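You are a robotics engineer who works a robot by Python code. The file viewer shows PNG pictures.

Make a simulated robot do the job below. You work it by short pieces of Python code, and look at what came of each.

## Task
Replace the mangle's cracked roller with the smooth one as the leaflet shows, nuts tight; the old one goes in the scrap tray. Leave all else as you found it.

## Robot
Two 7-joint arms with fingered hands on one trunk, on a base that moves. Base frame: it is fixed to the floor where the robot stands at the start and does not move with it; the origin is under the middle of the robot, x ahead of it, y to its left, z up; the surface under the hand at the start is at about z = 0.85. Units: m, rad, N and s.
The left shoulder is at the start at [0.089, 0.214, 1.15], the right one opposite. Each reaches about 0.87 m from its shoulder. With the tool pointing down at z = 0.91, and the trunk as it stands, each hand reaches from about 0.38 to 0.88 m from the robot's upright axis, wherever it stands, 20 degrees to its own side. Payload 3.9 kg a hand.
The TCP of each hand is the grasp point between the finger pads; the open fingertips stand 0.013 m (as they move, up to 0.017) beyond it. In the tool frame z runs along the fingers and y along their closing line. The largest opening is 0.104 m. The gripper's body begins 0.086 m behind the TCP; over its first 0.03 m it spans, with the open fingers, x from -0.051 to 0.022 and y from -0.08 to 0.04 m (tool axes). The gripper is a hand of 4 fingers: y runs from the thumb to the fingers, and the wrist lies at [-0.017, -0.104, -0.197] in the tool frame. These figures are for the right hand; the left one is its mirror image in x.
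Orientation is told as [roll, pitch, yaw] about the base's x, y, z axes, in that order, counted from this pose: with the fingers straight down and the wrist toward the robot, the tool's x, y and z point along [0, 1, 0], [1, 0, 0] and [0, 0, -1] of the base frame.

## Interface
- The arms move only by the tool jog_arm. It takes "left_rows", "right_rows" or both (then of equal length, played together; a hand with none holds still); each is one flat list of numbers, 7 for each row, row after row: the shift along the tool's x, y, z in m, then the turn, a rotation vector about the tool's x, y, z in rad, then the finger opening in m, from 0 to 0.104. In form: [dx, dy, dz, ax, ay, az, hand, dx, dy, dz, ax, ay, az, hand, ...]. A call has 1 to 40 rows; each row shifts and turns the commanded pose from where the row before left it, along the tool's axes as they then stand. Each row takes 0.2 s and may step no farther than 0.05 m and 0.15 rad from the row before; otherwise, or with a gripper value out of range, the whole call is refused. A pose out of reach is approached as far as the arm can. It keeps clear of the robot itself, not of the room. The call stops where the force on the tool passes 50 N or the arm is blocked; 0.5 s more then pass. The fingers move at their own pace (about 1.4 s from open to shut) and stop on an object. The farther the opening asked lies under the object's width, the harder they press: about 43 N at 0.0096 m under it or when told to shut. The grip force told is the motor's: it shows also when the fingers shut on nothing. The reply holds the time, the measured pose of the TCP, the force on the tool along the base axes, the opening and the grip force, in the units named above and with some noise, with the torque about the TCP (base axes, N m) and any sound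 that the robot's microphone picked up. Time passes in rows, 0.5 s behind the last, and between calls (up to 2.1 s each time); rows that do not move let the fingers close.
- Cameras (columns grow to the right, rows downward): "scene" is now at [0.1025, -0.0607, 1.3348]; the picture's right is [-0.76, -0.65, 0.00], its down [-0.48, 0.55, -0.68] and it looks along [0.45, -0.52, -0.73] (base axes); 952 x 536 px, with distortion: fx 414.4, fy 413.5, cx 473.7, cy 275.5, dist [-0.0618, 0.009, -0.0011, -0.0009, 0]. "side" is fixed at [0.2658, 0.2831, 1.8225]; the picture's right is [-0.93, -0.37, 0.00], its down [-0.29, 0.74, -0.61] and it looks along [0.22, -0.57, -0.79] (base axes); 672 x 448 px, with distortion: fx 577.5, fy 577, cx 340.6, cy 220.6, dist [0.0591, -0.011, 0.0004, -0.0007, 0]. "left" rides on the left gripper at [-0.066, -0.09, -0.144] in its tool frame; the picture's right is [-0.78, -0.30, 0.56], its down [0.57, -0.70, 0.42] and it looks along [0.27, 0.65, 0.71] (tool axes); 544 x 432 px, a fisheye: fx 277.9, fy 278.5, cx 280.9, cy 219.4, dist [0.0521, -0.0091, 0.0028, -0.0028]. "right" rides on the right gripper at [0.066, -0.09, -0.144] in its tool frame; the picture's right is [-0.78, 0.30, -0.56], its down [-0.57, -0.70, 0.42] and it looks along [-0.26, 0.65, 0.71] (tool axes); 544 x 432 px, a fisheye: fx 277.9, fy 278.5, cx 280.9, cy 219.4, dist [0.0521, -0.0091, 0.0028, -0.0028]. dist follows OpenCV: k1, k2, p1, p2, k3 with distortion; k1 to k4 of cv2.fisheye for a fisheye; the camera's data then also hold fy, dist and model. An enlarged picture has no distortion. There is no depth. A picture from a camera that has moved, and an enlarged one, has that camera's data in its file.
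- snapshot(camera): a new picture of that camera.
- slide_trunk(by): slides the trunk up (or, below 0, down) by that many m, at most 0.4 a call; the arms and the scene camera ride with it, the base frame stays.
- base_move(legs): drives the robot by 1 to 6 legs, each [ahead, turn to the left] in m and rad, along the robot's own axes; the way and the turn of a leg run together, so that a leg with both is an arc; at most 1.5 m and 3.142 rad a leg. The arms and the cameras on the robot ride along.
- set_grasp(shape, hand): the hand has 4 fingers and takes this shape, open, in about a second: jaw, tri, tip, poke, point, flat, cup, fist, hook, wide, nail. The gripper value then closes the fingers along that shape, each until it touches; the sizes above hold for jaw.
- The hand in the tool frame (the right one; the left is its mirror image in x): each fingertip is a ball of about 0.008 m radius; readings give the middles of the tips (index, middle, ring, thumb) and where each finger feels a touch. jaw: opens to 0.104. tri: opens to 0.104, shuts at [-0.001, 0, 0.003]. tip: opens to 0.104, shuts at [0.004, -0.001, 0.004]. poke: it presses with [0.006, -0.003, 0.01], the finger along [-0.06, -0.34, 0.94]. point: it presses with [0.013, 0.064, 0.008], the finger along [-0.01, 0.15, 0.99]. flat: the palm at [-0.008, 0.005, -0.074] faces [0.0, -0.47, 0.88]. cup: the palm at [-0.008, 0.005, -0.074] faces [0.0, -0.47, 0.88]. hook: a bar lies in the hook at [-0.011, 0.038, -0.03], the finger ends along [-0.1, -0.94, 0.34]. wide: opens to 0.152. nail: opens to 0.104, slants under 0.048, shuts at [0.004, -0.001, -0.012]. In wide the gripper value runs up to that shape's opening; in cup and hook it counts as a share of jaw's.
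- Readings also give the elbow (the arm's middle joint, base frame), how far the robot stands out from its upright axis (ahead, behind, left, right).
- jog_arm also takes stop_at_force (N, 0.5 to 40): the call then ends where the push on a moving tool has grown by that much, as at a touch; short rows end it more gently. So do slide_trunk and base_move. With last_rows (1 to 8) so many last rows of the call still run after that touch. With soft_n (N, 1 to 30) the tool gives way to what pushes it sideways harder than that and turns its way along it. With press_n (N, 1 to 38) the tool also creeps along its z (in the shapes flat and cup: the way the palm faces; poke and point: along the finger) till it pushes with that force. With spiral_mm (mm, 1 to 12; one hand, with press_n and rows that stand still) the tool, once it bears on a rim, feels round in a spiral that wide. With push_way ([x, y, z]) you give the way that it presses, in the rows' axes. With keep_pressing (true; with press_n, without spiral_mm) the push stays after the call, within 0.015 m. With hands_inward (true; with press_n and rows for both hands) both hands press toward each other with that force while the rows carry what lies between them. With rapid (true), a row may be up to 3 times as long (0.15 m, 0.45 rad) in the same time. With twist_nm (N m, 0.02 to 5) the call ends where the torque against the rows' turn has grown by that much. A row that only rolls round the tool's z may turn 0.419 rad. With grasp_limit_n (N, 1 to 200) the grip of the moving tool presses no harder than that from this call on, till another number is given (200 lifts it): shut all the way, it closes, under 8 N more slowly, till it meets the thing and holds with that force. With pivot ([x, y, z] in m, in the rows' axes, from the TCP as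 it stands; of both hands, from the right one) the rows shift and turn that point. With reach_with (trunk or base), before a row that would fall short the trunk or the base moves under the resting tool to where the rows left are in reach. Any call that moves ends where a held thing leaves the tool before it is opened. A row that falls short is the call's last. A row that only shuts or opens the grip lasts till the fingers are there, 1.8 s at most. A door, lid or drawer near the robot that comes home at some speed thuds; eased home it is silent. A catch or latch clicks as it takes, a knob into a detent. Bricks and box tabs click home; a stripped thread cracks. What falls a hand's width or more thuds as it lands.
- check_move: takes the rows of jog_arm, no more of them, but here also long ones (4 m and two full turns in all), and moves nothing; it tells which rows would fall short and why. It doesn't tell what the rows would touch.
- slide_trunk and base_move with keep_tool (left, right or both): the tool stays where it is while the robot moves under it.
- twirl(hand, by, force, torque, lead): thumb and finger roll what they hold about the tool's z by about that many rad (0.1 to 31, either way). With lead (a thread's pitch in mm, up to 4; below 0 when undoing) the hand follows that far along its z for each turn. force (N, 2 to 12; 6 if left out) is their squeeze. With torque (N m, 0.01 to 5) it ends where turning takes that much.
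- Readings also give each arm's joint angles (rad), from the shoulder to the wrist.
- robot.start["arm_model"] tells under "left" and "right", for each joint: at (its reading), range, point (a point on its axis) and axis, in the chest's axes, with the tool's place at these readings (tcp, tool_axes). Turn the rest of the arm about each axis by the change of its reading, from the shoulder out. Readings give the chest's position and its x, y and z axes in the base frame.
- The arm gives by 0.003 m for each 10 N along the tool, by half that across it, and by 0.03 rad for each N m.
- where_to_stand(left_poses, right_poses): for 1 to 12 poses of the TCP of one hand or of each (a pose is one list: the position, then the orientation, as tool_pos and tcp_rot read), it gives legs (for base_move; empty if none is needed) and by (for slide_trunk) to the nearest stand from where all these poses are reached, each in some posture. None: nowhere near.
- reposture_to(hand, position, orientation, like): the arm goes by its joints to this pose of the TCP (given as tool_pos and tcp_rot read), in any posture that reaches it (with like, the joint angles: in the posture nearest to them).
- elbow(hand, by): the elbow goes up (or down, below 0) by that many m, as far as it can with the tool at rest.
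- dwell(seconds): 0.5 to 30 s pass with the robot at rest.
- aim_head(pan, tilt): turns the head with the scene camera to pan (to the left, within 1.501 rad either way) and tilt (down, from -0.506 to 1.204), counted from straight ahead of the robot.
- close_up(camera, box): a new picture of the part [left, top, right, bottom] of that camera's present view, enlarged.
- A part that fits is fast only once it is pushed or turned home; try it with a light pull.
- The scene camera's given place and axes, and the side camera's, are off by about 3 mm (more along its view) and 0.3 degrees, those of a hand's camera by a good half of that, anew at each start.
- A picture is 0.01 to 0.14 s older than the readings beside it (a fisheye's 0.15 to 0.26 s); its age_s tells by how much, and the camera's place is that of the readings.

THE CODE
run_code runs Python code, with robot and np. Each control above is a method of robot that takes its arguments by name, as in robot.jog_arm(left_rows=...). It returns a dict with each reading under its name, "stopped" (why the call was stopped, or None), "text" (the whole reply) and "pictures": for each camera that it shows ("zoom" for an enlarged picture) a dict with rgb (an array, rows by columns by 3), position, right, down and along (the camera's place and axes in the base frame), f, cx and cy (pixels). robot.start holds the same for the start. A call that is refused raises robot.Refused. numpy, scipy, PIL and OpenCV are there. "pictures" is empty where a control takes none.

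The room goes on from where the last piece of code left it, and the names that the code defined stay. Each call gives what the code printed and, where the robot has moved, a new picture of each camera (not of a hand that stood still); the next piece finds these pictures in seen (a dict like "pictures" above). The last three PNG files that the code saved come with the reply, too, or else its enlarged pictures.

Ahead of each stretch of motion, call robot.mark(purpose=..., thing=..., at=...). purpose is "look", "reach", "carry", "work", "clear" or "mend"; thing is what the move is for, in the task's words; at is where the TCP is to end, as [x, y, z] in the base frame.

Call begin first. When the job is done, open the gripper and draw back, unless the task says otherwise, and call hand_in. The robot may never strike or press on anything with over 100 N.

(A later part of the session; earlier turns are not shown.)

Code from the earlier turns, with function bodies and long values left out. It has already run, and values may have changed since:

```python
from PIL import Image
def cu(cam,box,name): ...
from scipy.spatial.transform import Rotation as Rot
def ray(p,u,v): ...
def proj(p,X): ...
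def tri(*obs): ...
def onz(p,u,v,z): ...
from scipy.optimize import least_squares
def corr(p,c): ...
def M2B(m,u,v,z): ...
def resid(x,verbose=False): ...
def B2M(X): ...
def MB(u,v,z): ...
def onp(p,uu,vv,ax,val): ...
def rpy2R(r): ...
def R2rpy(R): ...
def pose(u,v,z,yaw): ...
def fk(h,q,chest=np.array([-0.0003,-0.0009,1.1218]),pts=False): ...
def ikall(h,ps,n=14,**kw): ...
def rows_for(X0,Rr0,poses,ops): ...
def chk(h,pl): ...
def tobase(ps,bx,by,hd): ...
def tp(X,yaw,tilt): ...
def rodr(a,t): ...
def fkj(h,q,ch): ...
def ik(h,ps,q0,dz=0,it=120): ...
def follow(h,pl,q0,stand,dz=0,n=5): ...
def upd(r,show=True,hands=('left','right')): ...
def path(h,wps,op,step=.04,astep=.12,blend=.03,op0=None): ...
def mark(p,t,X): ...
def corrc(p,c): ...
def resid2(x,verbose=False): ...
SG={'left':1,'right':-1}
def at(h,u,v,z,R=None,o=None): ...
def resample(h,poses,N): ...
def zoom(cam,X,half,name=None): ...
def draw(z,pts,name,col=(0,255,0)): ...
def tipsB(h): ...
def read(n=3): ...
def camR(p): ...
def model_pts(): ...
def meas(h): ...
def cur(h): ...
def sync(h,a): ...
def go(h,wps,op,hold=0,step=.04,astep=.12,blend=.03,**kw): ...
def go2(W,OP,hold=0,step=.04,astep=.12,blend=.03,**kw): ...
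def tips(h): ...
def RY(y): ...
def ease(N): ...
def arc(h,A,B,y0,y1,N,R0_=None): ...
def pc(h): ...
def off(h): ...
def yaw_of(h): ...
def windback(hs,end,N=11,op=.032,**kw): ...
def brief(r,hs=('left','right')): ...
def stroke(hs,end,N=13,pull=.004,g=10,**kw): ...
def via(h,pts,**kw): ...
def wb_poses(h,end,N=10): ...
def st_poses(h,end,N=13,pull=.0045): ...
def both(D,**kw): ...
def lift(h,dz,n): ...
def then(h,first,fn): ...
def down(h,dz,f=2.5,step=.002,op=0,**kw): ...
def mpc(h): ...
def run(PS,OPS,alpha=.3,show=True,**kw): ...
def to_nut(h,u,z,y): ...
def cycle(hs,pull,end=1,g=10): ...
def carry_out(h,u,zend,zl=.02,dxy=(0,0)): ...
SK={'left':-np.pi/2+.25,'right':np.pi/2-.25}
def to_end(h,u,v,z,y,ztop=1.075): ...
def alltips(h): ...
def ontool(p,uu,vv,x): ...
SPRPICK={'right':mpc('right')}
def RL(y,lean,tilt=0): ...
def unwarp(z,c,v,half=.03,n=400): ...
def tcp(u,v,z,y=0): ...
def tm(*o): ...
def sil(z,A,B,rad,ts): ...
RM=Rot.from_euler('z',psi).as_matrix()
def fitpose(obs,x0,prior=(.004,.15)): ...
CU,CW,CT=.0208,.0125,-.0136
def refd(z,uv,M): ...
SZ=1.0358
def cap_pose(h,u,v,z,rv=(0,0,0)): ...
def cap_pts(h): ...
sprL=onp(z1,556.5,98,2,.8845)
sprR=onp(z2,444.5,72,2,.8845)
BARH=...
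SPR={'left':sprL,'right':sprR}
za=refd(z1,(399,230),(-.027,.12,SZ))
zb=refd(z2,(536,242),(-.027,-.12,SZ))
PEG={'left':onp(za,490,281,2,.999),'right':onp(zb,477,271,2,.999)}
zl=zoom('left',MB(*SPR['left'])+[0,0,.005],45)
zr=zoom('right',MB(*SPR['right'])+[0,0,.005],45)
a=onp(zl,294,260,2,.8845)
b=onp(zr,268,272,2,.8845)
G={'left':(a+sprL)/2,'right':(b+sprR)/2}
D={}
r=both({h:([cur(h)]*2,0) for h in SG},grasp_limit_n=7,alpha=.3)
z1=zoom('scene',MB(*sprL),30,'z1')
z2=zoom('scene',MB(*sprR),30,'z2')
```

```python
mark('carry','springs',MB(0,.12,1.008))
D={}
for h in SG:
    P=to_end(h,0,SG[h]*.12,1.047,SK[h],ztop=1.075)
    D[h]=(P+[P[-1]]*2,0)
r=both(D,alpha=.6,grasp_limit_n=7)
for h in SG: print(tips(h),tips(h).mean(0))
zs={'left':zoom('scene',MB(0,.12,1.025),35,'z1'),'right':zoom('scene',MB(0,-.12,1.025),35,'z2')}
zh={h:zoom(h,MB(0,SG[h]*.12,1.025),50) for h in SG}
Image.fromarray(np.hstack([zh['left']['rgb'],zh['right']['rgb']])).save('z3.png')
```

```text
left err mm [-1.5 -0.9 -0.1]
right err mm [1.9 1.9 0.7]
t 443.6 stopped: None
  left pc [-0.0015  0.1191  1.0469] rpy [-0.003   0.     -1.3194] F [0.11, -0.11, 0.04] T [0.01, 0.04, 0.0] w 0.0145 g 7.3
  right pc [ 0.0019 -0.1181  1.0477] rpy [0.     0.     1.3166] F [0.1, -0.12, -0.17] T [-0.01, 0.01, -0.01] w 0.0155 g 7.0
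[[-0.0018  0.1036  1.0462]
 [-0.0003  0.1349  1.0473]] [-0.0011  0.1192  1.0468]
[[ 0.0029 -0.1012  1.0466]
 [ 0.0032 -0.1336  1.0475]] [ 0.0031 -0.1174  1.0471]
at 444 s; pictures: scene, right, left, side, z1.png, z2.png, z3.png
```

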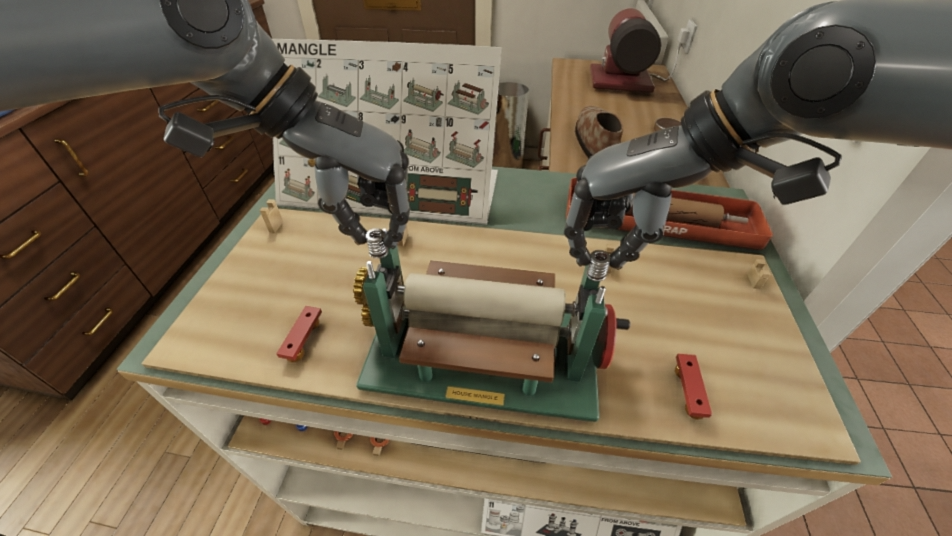

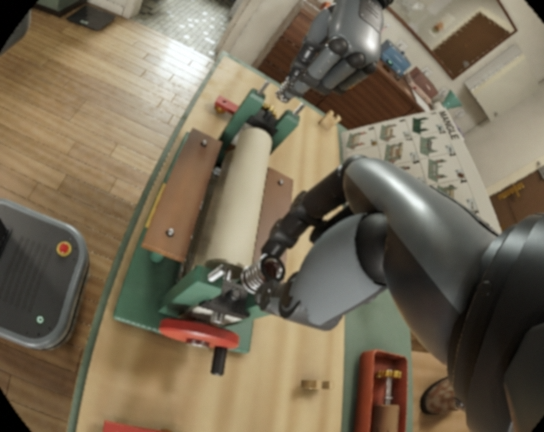

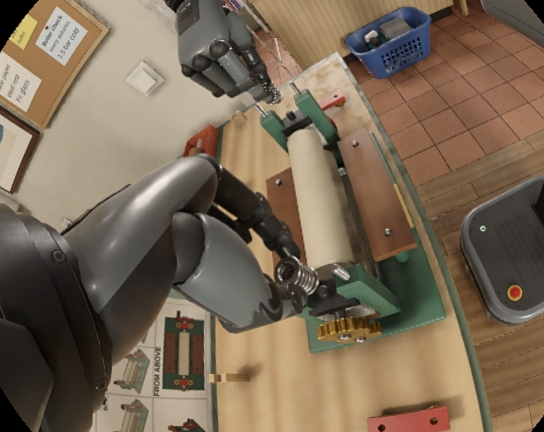

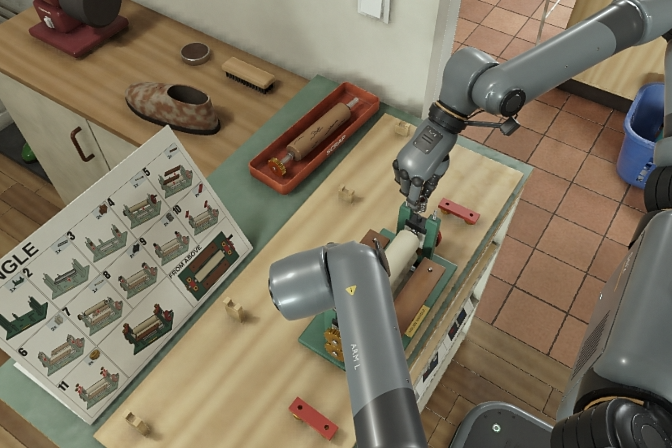

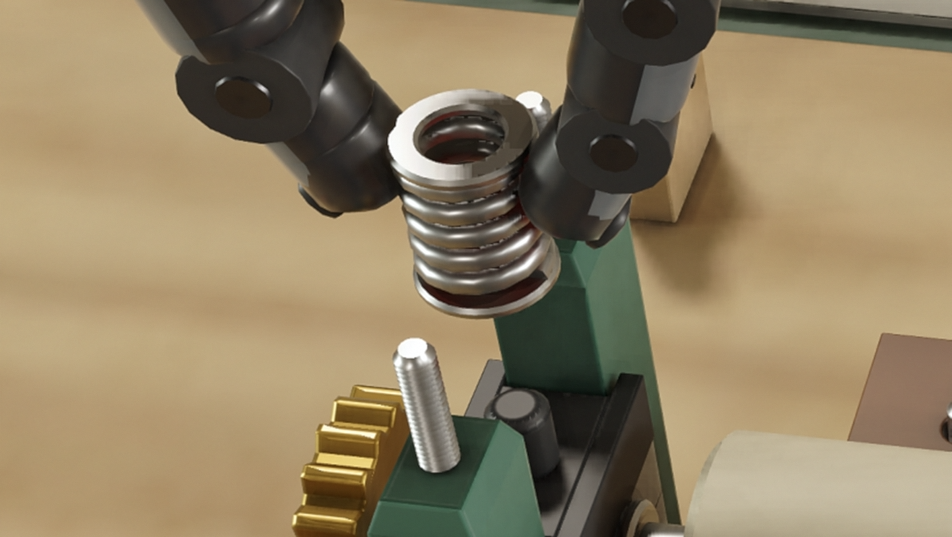

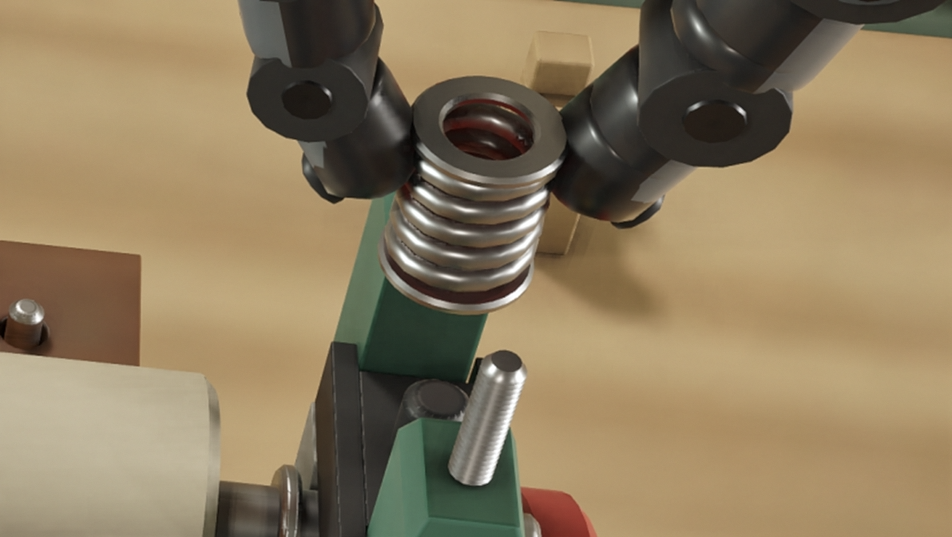

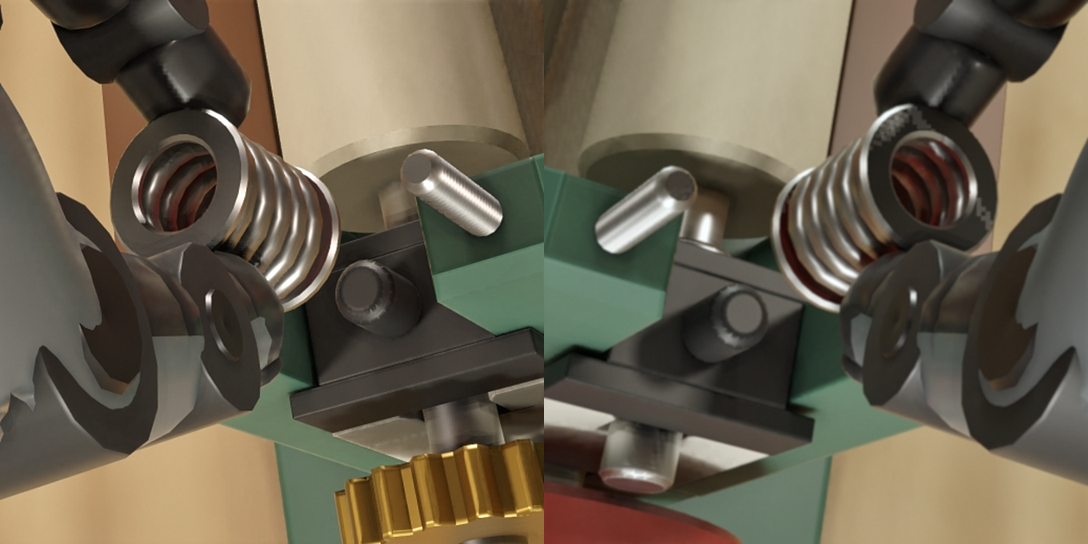

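```python
def fitcyl(obs,x0,prior=(.005,.2)):
    """obs: (z,radius,height,(px,py)); x=[top centre uvz, rot about u, rot about v]"""
    x0=np.array(x0,float);th=np.linspace(0,2*np.pi,360,endpoint=False);rays=[ray(z,*uv) for z,_,_,uv in obs]
    def f(x):
        R=RM@Rot.from_rotvec([x[3],x[4],0]).as_matrix();C=MB(*x[:3]);r=[]
        for (z,rad,hh,uv),(o,d) in zip(obs,rays):
            c=C+R[:,2]*hh
            if rad==0: r+=list(np.cross(d,c-o)/.0002)
            else:
                t=np.dot(c-o,R[:,2])/np.dot(d,R[:,2]);q=o+t*d-c;n=q/np.linalg.norm(q)
                r.append((np.linalg.norm(q)-rad)*np.sqrt(max(.05,1-np.dot(n,d)**2))/.0003)
        return np.r_[r,(x[:3]-x0[:3])/prior[0],(x[3:]-x0[3:])/prior[1]]
    s=least_squares(f,x0,loss='soft_l1');return s.x,float(np.sqrt(np.mean(s.fun[:-5]**2))*.3)
a=refd(zs['left'],(412,347),(-.027,.12,SZ));b=refd(zh['left'],(419,167),(-.027,.12,SZ))
print('peg',tm((a,515,405),(b,359,290)));pl=tm((a,515,405),(b,359,290))[0]
sl,e=fitcyl([(a,0,0,(461,136)),(b,0,0,(177,187))]+[(a,.0105,-.0262,p) for p in [(415,280),(440,308),(480,318),(525,308),(552,285),(560,258)]]+[(b,.0105,-.0262,p) for p in [(310,172),(335,205),(340,240),(328,280),(300,305)]],[-.002,.12,1.051,0,0]);print(sl,e)
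a=refd(zs['right'],(505,361),(-.027,-.12,SZ));b=refd(zh['right'],(134,183),(-.027,-.12,SZ))
print('peg',tm((a,440,398),(b,199,312)));pr=tm((a,440,398),(b,199,312))[0]
sr,e=fitcyl([(a,0,0,(489,126)),(b,0,0,(390,181))]+[(a,.0105,-.0262,p) for p in [(379,250),(395,285),(430,308),(470,313),(510,302),(533,272)]]+[(b,.0105,-.0262,p) for p in [(261,173),(234,205),(227,240),(238,278),(266,305)]],[0,-.12,1.051,0,0]);print(sr,e)
for x in (sl,sr): print('bottom',x[:3]-.0265*Rot.from_rotvec([x[3],x[4],0]).as_matrix()[:,2])
```

```text
ref shift px [ 5.4 -2.3]
  ref shift px [10.5 -9.8]
peg (array([0.0004, 0.1199, 0.9981]), [np.float64(0.4), np.float64(0.4)])
[-0.0007  0.119   1.0521  0.0189 -0.0372] 0.3112414539360778
  ref shift px [ 0.9 -1.4]
  ref shift px [-2.7  8.8]
peg (array([ 0.0002, -0.1206,  0.9991]), [np.float64(0.2), np.float64(0.2)])
[-0.0001 -0.1161  1.0526 -0.0328 -0.0487] 0.26795946751195315
bottom [0.0003 0.1195 1.0256]
bottom [ 0.0012 -0.117   1.0262]
at 444 s; pictures: none, as the robot has not moved
```

```python
mark('carry','springs',MB(0,.12,1.008))
D={}
for h,x,pg in (('left',sl,(.0001,.1199)),('right',sr,(.0003,-.1205))):
    bot=x[:3]-.022*Rot.from_rotvec([x[3],x[4],0]).as_matrix()[:,2]
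    p=mpc(h);sync(h,.7);tg=np.array([p[0]+pg[0]-bot[0],p[1]+pg[1]-bot[1],p[2]+1.0125-x[2]]);print(h,tg);SPRPICK[h]=tg
    P=path(h,[at(h,tg[0],tg[1],1.040,R=RY(SK[h])),at(h,tg[0],tg[1],1.0245,R=RY(SK[h]))],0,step=.004,blend=.003)[0]
    D[h]=(P+[P[-1]],0)
r=both(D,alpha=.6,stop_at_force=2.5)
zs={'left':zoom('scene',MB(0,.12,1.015),35,'z1'),'right':zoom('scene',MB(0,-.12,1.015),35,'z2')}
zh={h:zoom(h,MB(0,SG[h]*.12,1.01),50) for h in SG}
Image.fromarray(np.hstack([zh['left']['rgb'],zh['right']['rgb']])).save('z3.png')
```

```text
left [-0.0015  0.1196  1.0073]
right [ 0.0012 -0.1217  1.0076]
left err mm [ 2.6 -0.7  1.8]
right err mm [-0.6 -0.8 -1. ]
t 445.3 stopped: None
  left pc [0.0011 0.1188 1.0263] rpy [-0.003   0.     -1.3194] F [-0.3, -0.1, 0.0] T [-0.01, -0.02, -0.02] w 0.0145 g 7.5
  right pc [ 0.0006 -0.1226  1.0235] rpy [0.002  0.001  1.3196] F [0.1, -0.4, -0.5] T [0.03, -0.02, 0.02] w 0.0149 g 7.1
at 445 s; pictures: scene, right, left, side, z1.png, z2.png, z3.png
```

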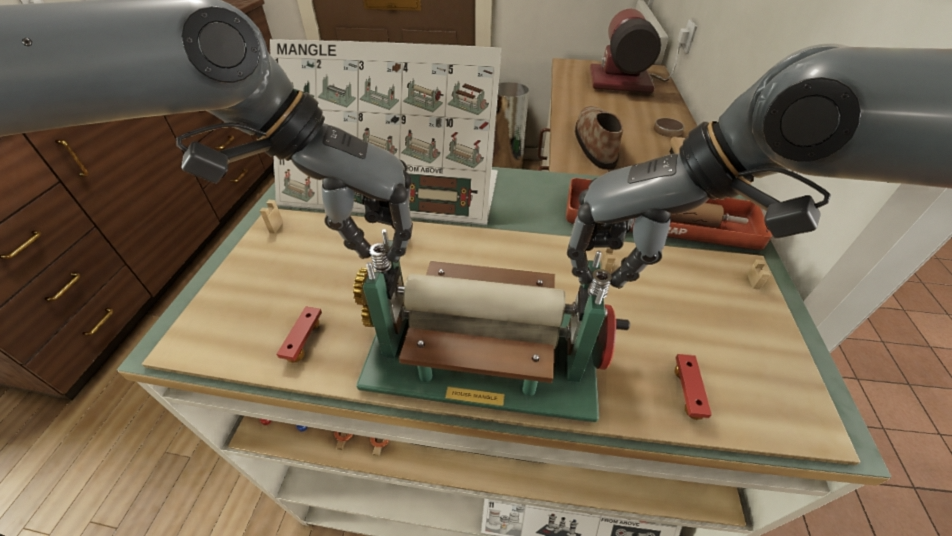

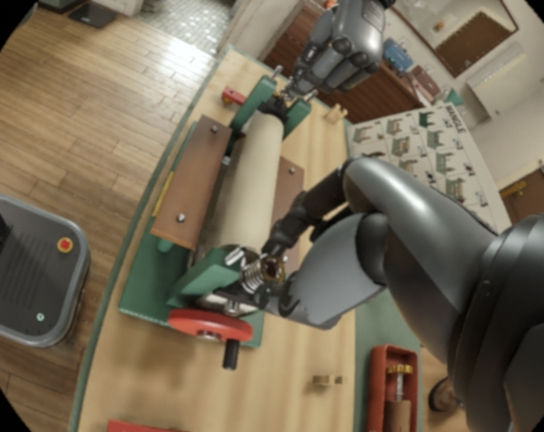

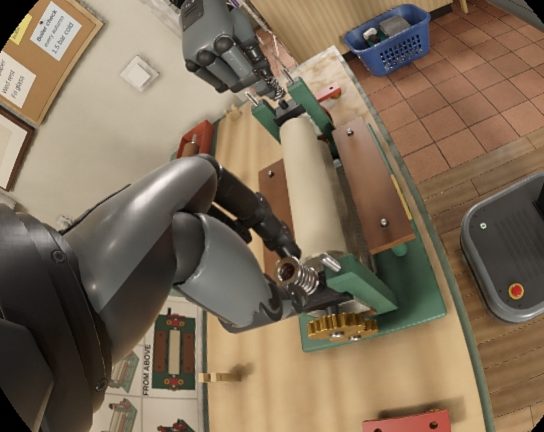

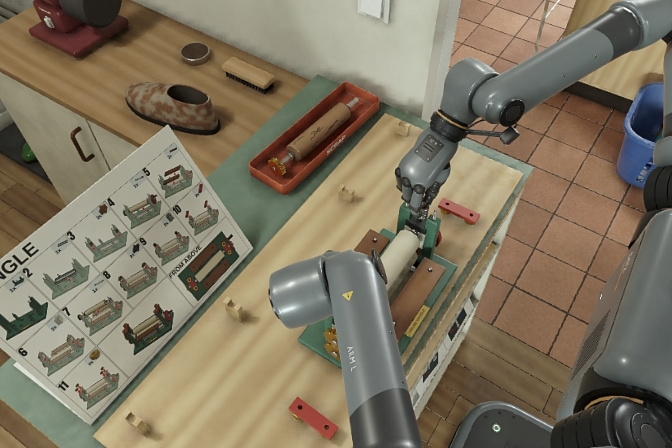

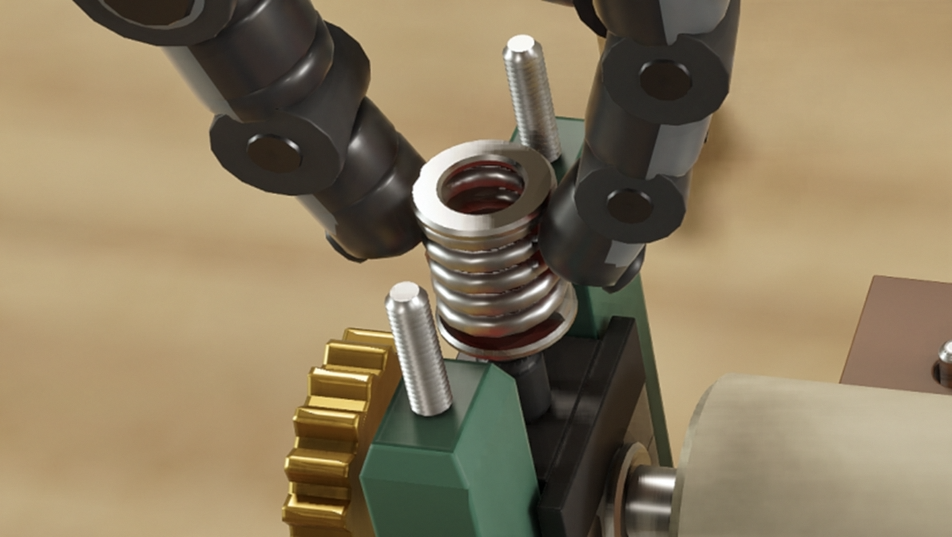

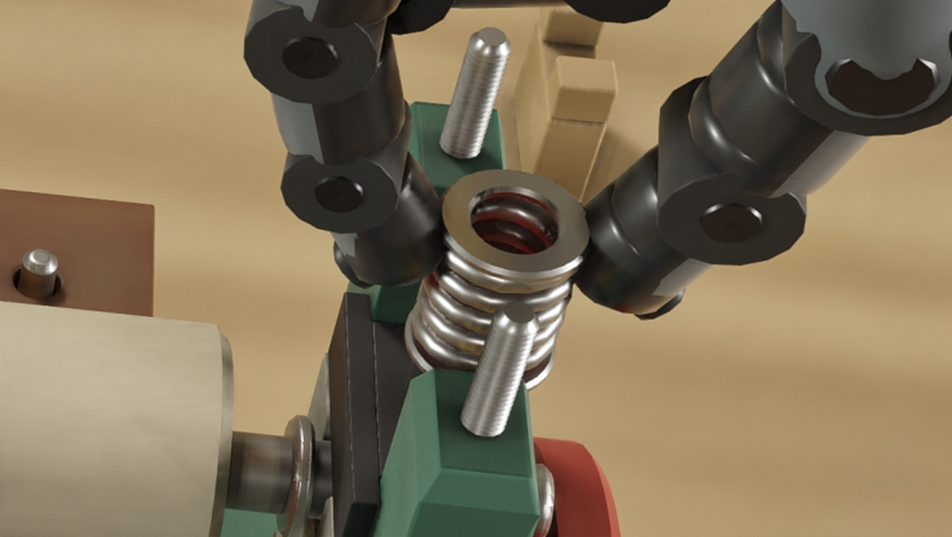

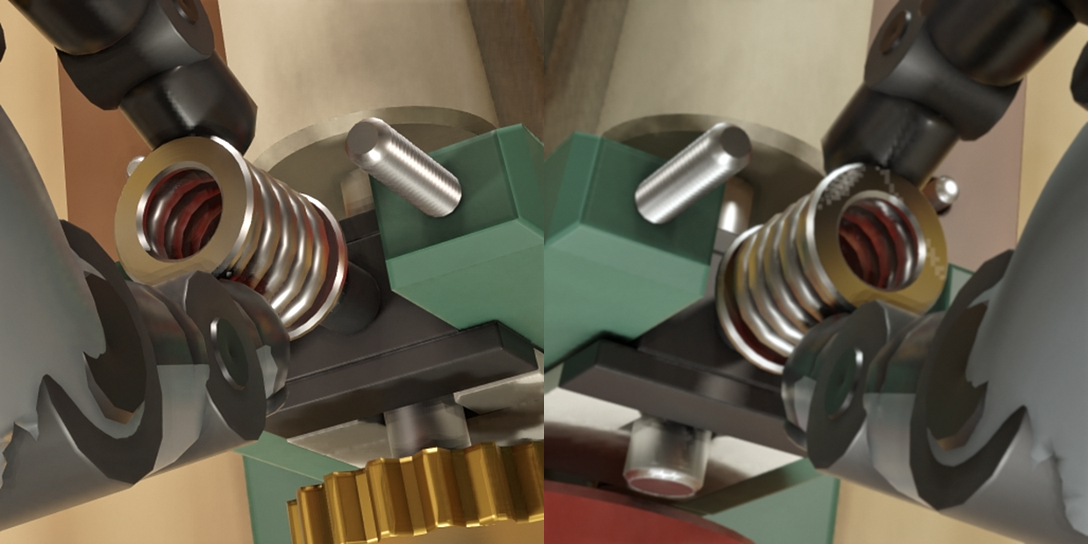

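```python
D={}
for h in SG:
    tg=SPRPICK[h];sync(h,.5)
    P=[at(h,tg[0],tg[1],1.0235,R=RY(SK[h]))]+[at(h,tg[0],tg[1],z,R=RY(SK[h])) for z in np.linspace(1.022,tg[2]+.0005,7)]
    D[h]=(P,0)
r=both(D,alpha=.5,stop_at_force=2.5)
zs={'left':zoom('scene',MB(0,.12,1.015),35,'z1'),'right':zoom('scene',MB(0,-.12,1.015),35,'z2')}
zh={h:zoom(h,MB(0,SG[h]*.12,1.0),50) for h in SG}
Image.fromarray(np.hstack([zh['left']['rgb'],zh['right']['rgb']])).save('z3.png')
```

```text
left err mm [0.  3.2 0.5]
right err mm [-1.1 -0.5  2.3]
t 447.4 stopped: None
  left pc [-0.0014  0.1228  1.0083] rpy [ 0.006  -0.001  -1.3204] F [0.6, 1.0, 1.5] T [0.02, 0.04, 0.02] w 0.0146 g 6.9
  right pc [ 0.0001 -0.1223  1.0104] rpy [0.003  0.002  1.3246] F [0.6, 0.4, 0.4] T [-0.01, 0.01, 0.0] w 0.0149 g 6.9
at 447 s; pictures: scene, right, left, side, z1.png, z2.png, z3.png
```

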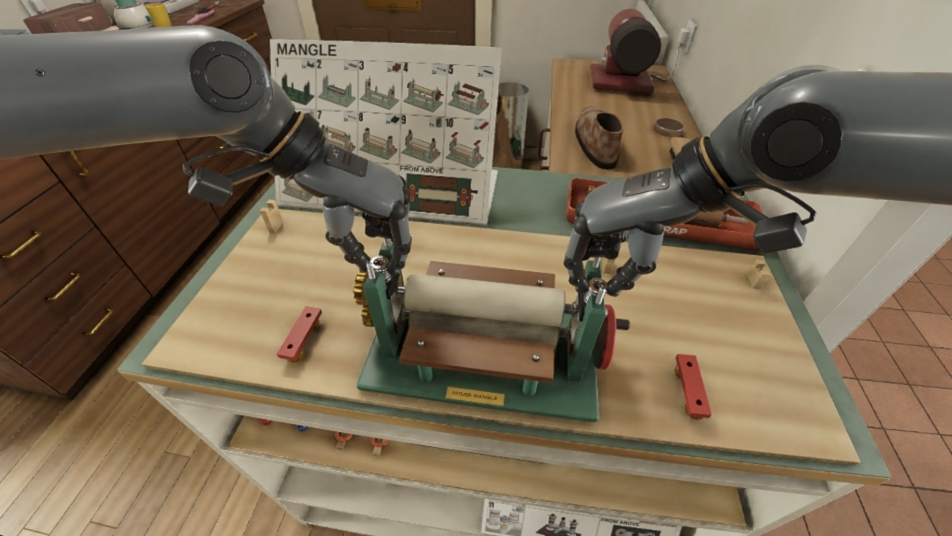

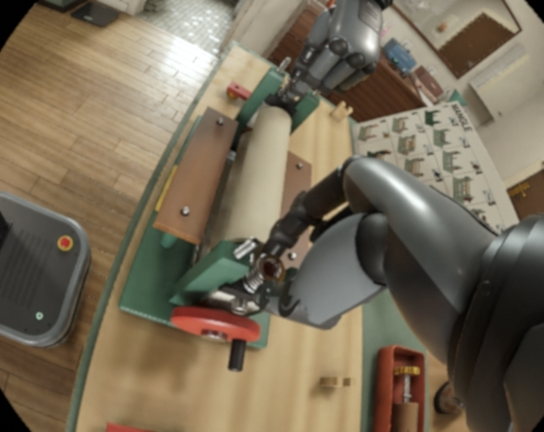

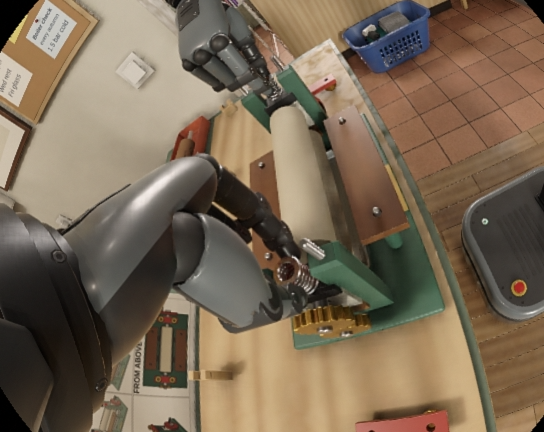

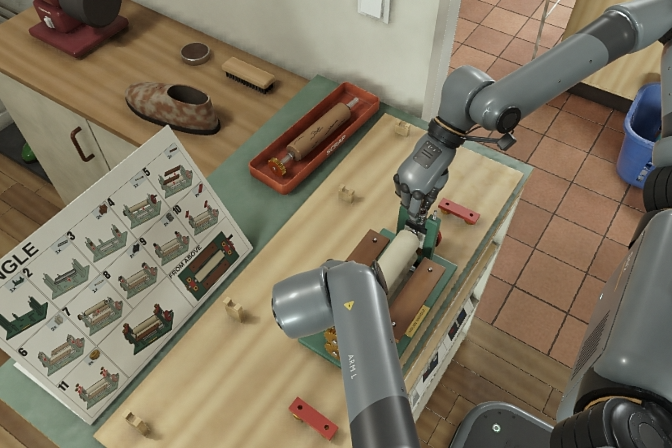

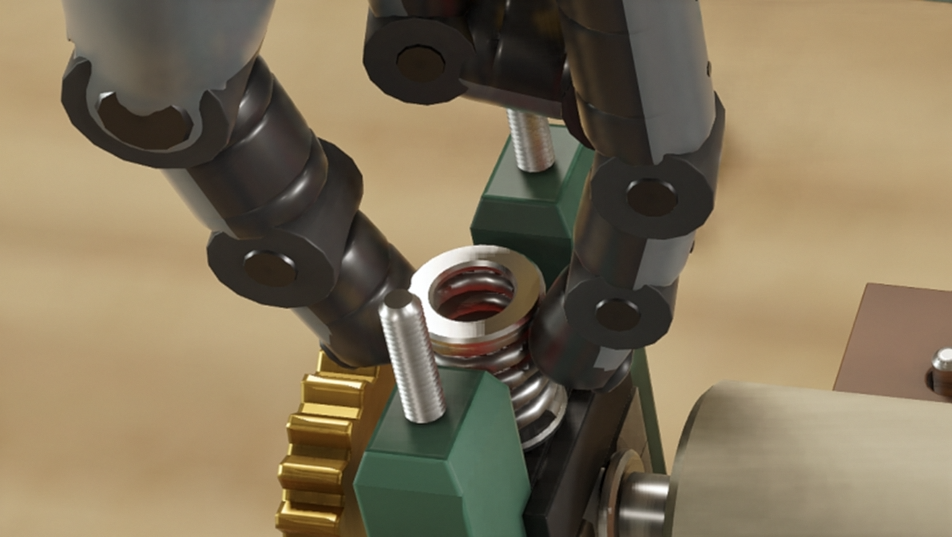

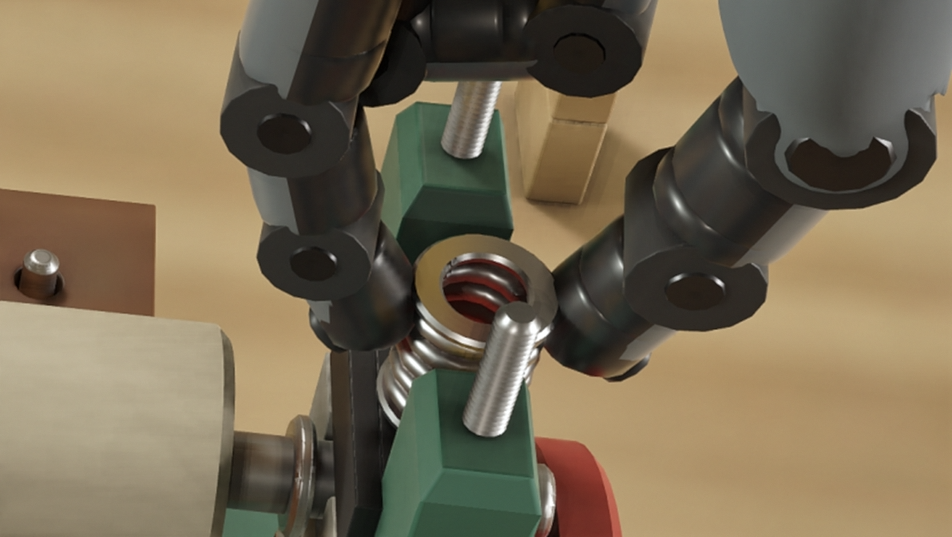

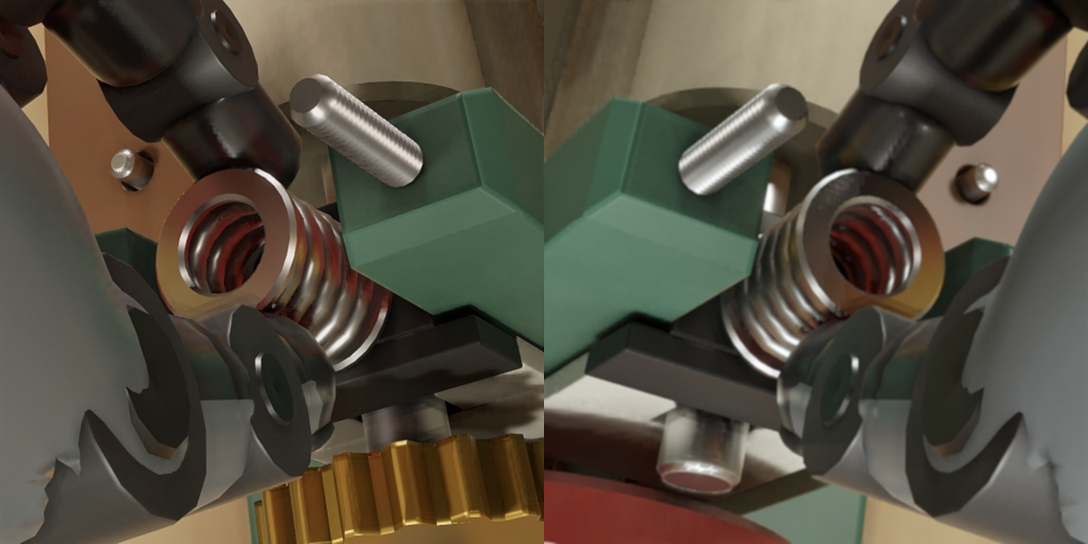

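```python
mark('clear','springs',MB(0,.12,1.06))
D={}
for h in SG:
    dz={'left':0,'right':-.002}[h]
    P=lift(h,dz,1);O=[0]
    P+=[P[0]]*2+[(P[0][0]+[0,0,z],P[0][1]) for z in (.003,.012,.03,.05)];O+=[.029]*6
    D[h]=(P,O)
r=both(D,alpha=.2,show=False);brief(r)
BC={h:(BARH[h][0]+BARH[h][1])/2 for h in SG};BA={h:np.arctan2(*(BARH[h][0]-BARH[h][1])[[1,0]]) for h in SG};print(BC,BA)
mark('reach','red bars',MB(*BC['left']))
D={}
for h in SG:
    s=SG[h];u,v=BC[h][:2];R=RY(SK[h]+BA[h])
    P=path(h,[at(h,-0.002,s*.14,1.068,R=cur(h)[1]),at(h,u*.7,v-s*.025,1.04,R=R),at(h,u,v,.96,R=R),at(h,u,v,.90,R=R)],0,step=.035,astep=.12,blend=.03)[0]
    D[h]=(P+[P[-1]],.036)
r=both(D,alpha=.6)
z1=zoom('scene',MB(0,.12,1.01),35,'z1');z2=zoom('scene',MB(0,-.12,1.01),35,'z2')
zh={h:zoom(h,MB(*BC[h]),80) for h in SG}
Image.fromarray(np.hstack([draw(zh[h],[MB(*BARH[h][0]),MB(*BARH[h][1]),MB(*BC[h]),alltips(h)[0]],None) for h in SG])).save('z3.png')
for h in SG: print(tips(h),tips(h).mean(0))
```

```text
left turns 4.38 pc [0.001  0.1218 1.056 ] F [-0.1, 0.0, -0.1] Tz 0.0 w 0.0284 g 0.1 
right turns 4.38 pc [ 0.0006 -0.1212  1.0581] F [-0.6, -0.1, 0.2] Tz 0.0 w 0.0298 g 0.0 
{'left': array([-0.02  ,  0.2504,  0.8829]), 'right': array([-0.0248, -0.2672,  0.8829])} {'left': np.float64(-0.04321589747005669), 'right': np.float64(0.021346109881851715)}
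left err mm [-1.   2.9  1.4]
right err mm [-3.  -2.3 -0.6]
t 452.6 stopped: None
  left pc [-0.021   0.2533  0.9014] rpy [ 0.001   0.004  -1.3634] F [0.9, -0.5, 0.5] T [0.0, 0.04, -0.02] w 0.0331 g 0.1
  right pc [-0.0278 -0.2695  0.8994] rpy [-0.005   0.      1.3426] F [-0.5, -0.4, 0.9] T [-0.01, -0.01, 0.0] w 0.0366 g 0.0
[[-0.0194  0.2257  0.899 ]
 [-0.0228  0.278   0.9016]] [-0.0211  0.2519  0.9003]
[[-0.0266 -0.2432  0.8981]
 [-0.0291 -0.2954  0.8992]] [-0.0278 -0.2693  0.8986]
at 453 s; pictures: scene, right, left, side, z1.png, z2.png, z3.png
```

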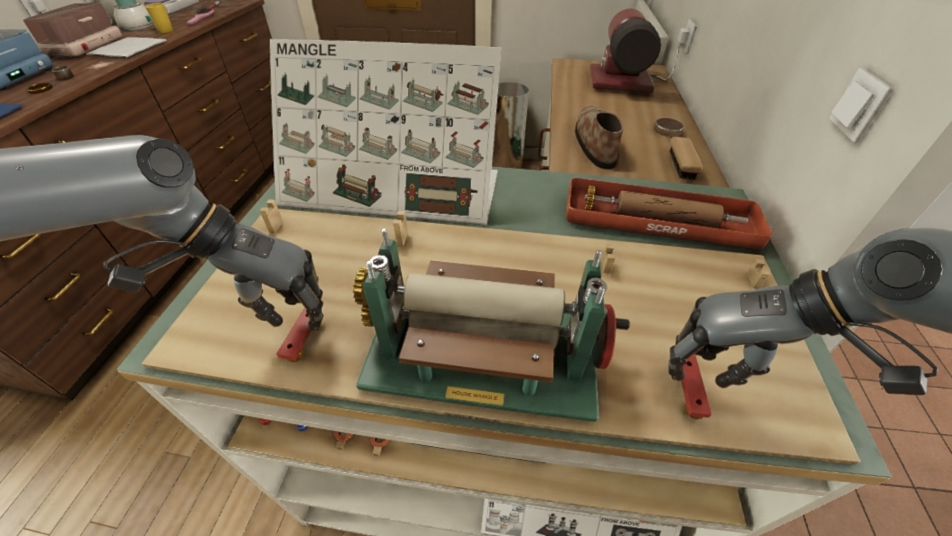

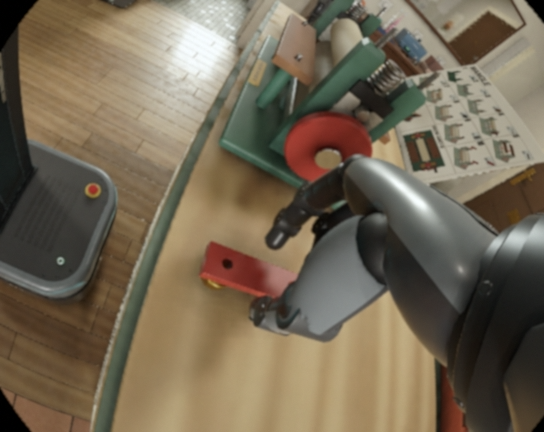

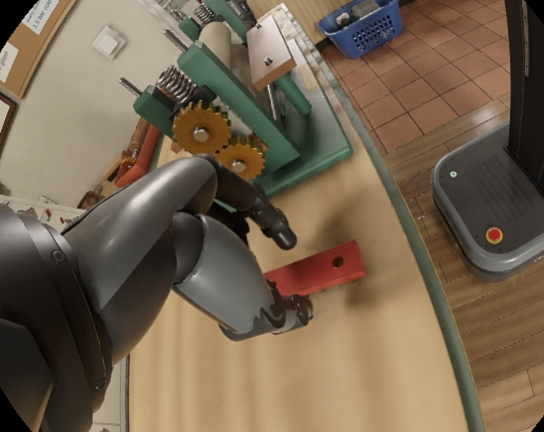

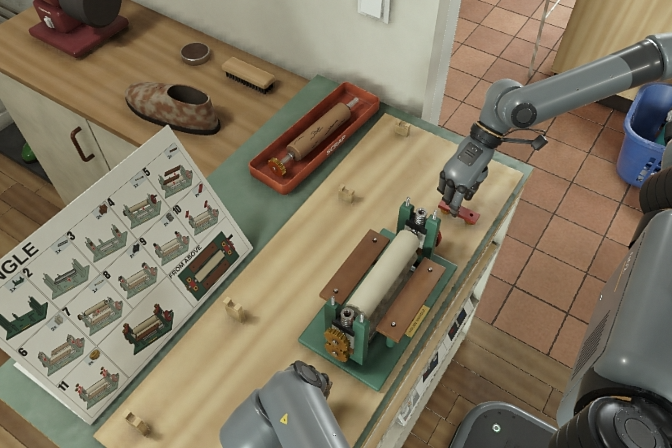

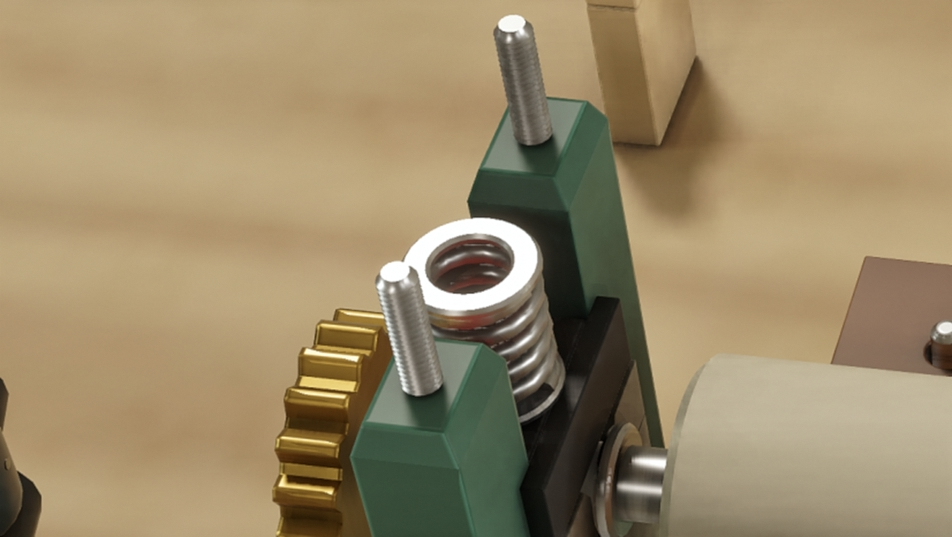

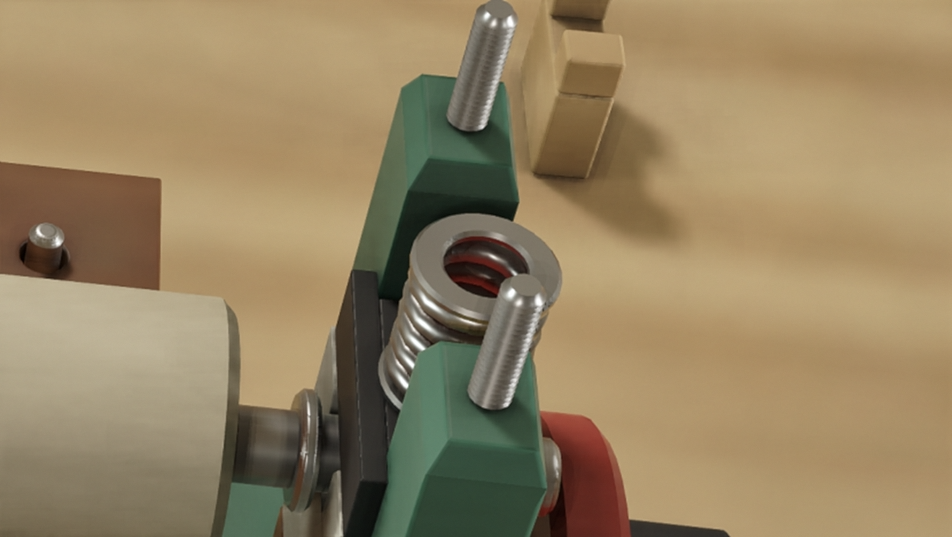

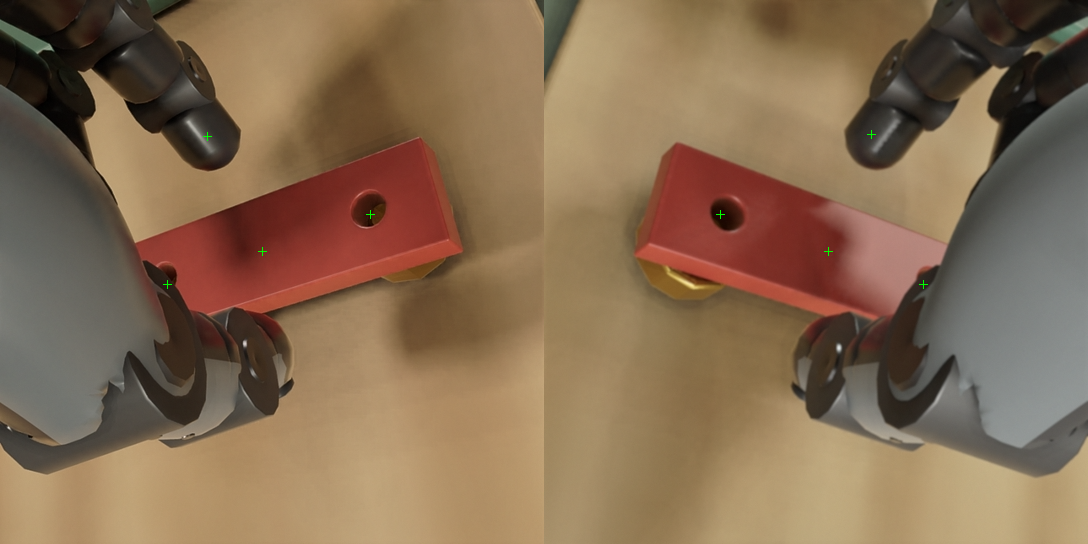

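```python
mark('reach','red bars',MB(*BC['left'][:2],.879))
GB={'left':BC['left']+[0,-.0003,0],'right':BC['right']+[.0004,0,0]}
D={}
for h in SG:
    R=RY(SK[h]+BA[h]);u,v=GB[h][:2]
    P=path(h,[at(h,u,v,.892,R=R),at(h,u,v,.8795,R=R)],0,step=.008,blend=.004)[0]
    D[h]=(P,.036)
r=both(D,alpha=.6,show=False);brief(r)
r=both({h:([at(h,*GB[h][:2],.879,R=RY(SK[h]+BA[h]))]*3,[.036,0,0]) for h in SG},grasp_limit_n=9,alpha=.3)
for h in SG: print(tips(h),tips(h).mean(0))
z1=zoom('scene',MB(*BC['left']),40,'z1');z2=zoom('scene',MB(*BC['right']),40,'z2')
zh={h:zoom(h,MB(*BC[h]),80) for h in SG}
Image.fromarray(np.hstack([draw(zh[h],[MB(*BARH[h][0]),MB(*BARH[h][1]),MB(*BC[h]),alltips(h)[0]],None) for h in SG])).save('z3.png')
```

```text
left turns 4.38 pc [-0.0194  0.2487  0.8773] F [-0.7, 0.2, -0.1] Tz -0.02 w 0.0331 g 0.1 
right turns 4.38 pc [-0.0234 -0.2671  0.8796] F [0.2, -0.6, 0.8] Tz -0.02 w 0.0366 g 0.0 
left err mm [-0.9 -0.1 -0.1]
right err mm [ 0.1  1.4 -0.1]
t 455.7 stopped: None
  left pc [-0.0209  0.25    0.8789] rpy [-0.001  -0.006  -1.3604] F [0.18, -0.16, -0.36] T [0.02, 0.01, -0.01] w 0.0189 g 9.1
  right pc [-0.0243 -0.2658  0.8789] rpy [0.003  0.004  1.3446] F [-0.41, 0.32, 0.25] T [0.0, 0.01, -0.06] w 0.0205 g 9.1
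[[-0.0213  0.2329  0.8781]
 [-0.0203  0.2691  0.8786]] [-0.0208  0.251   0.8783]
[[-0.0249 -0.2478  0.8779]
 [-0.0236 -0.2831  0.8798]] [-0.0242 -0.2655  0.8788]
at 456 s; pictures: scene, right, left, side, z1.png, z2.png, z3.png
```

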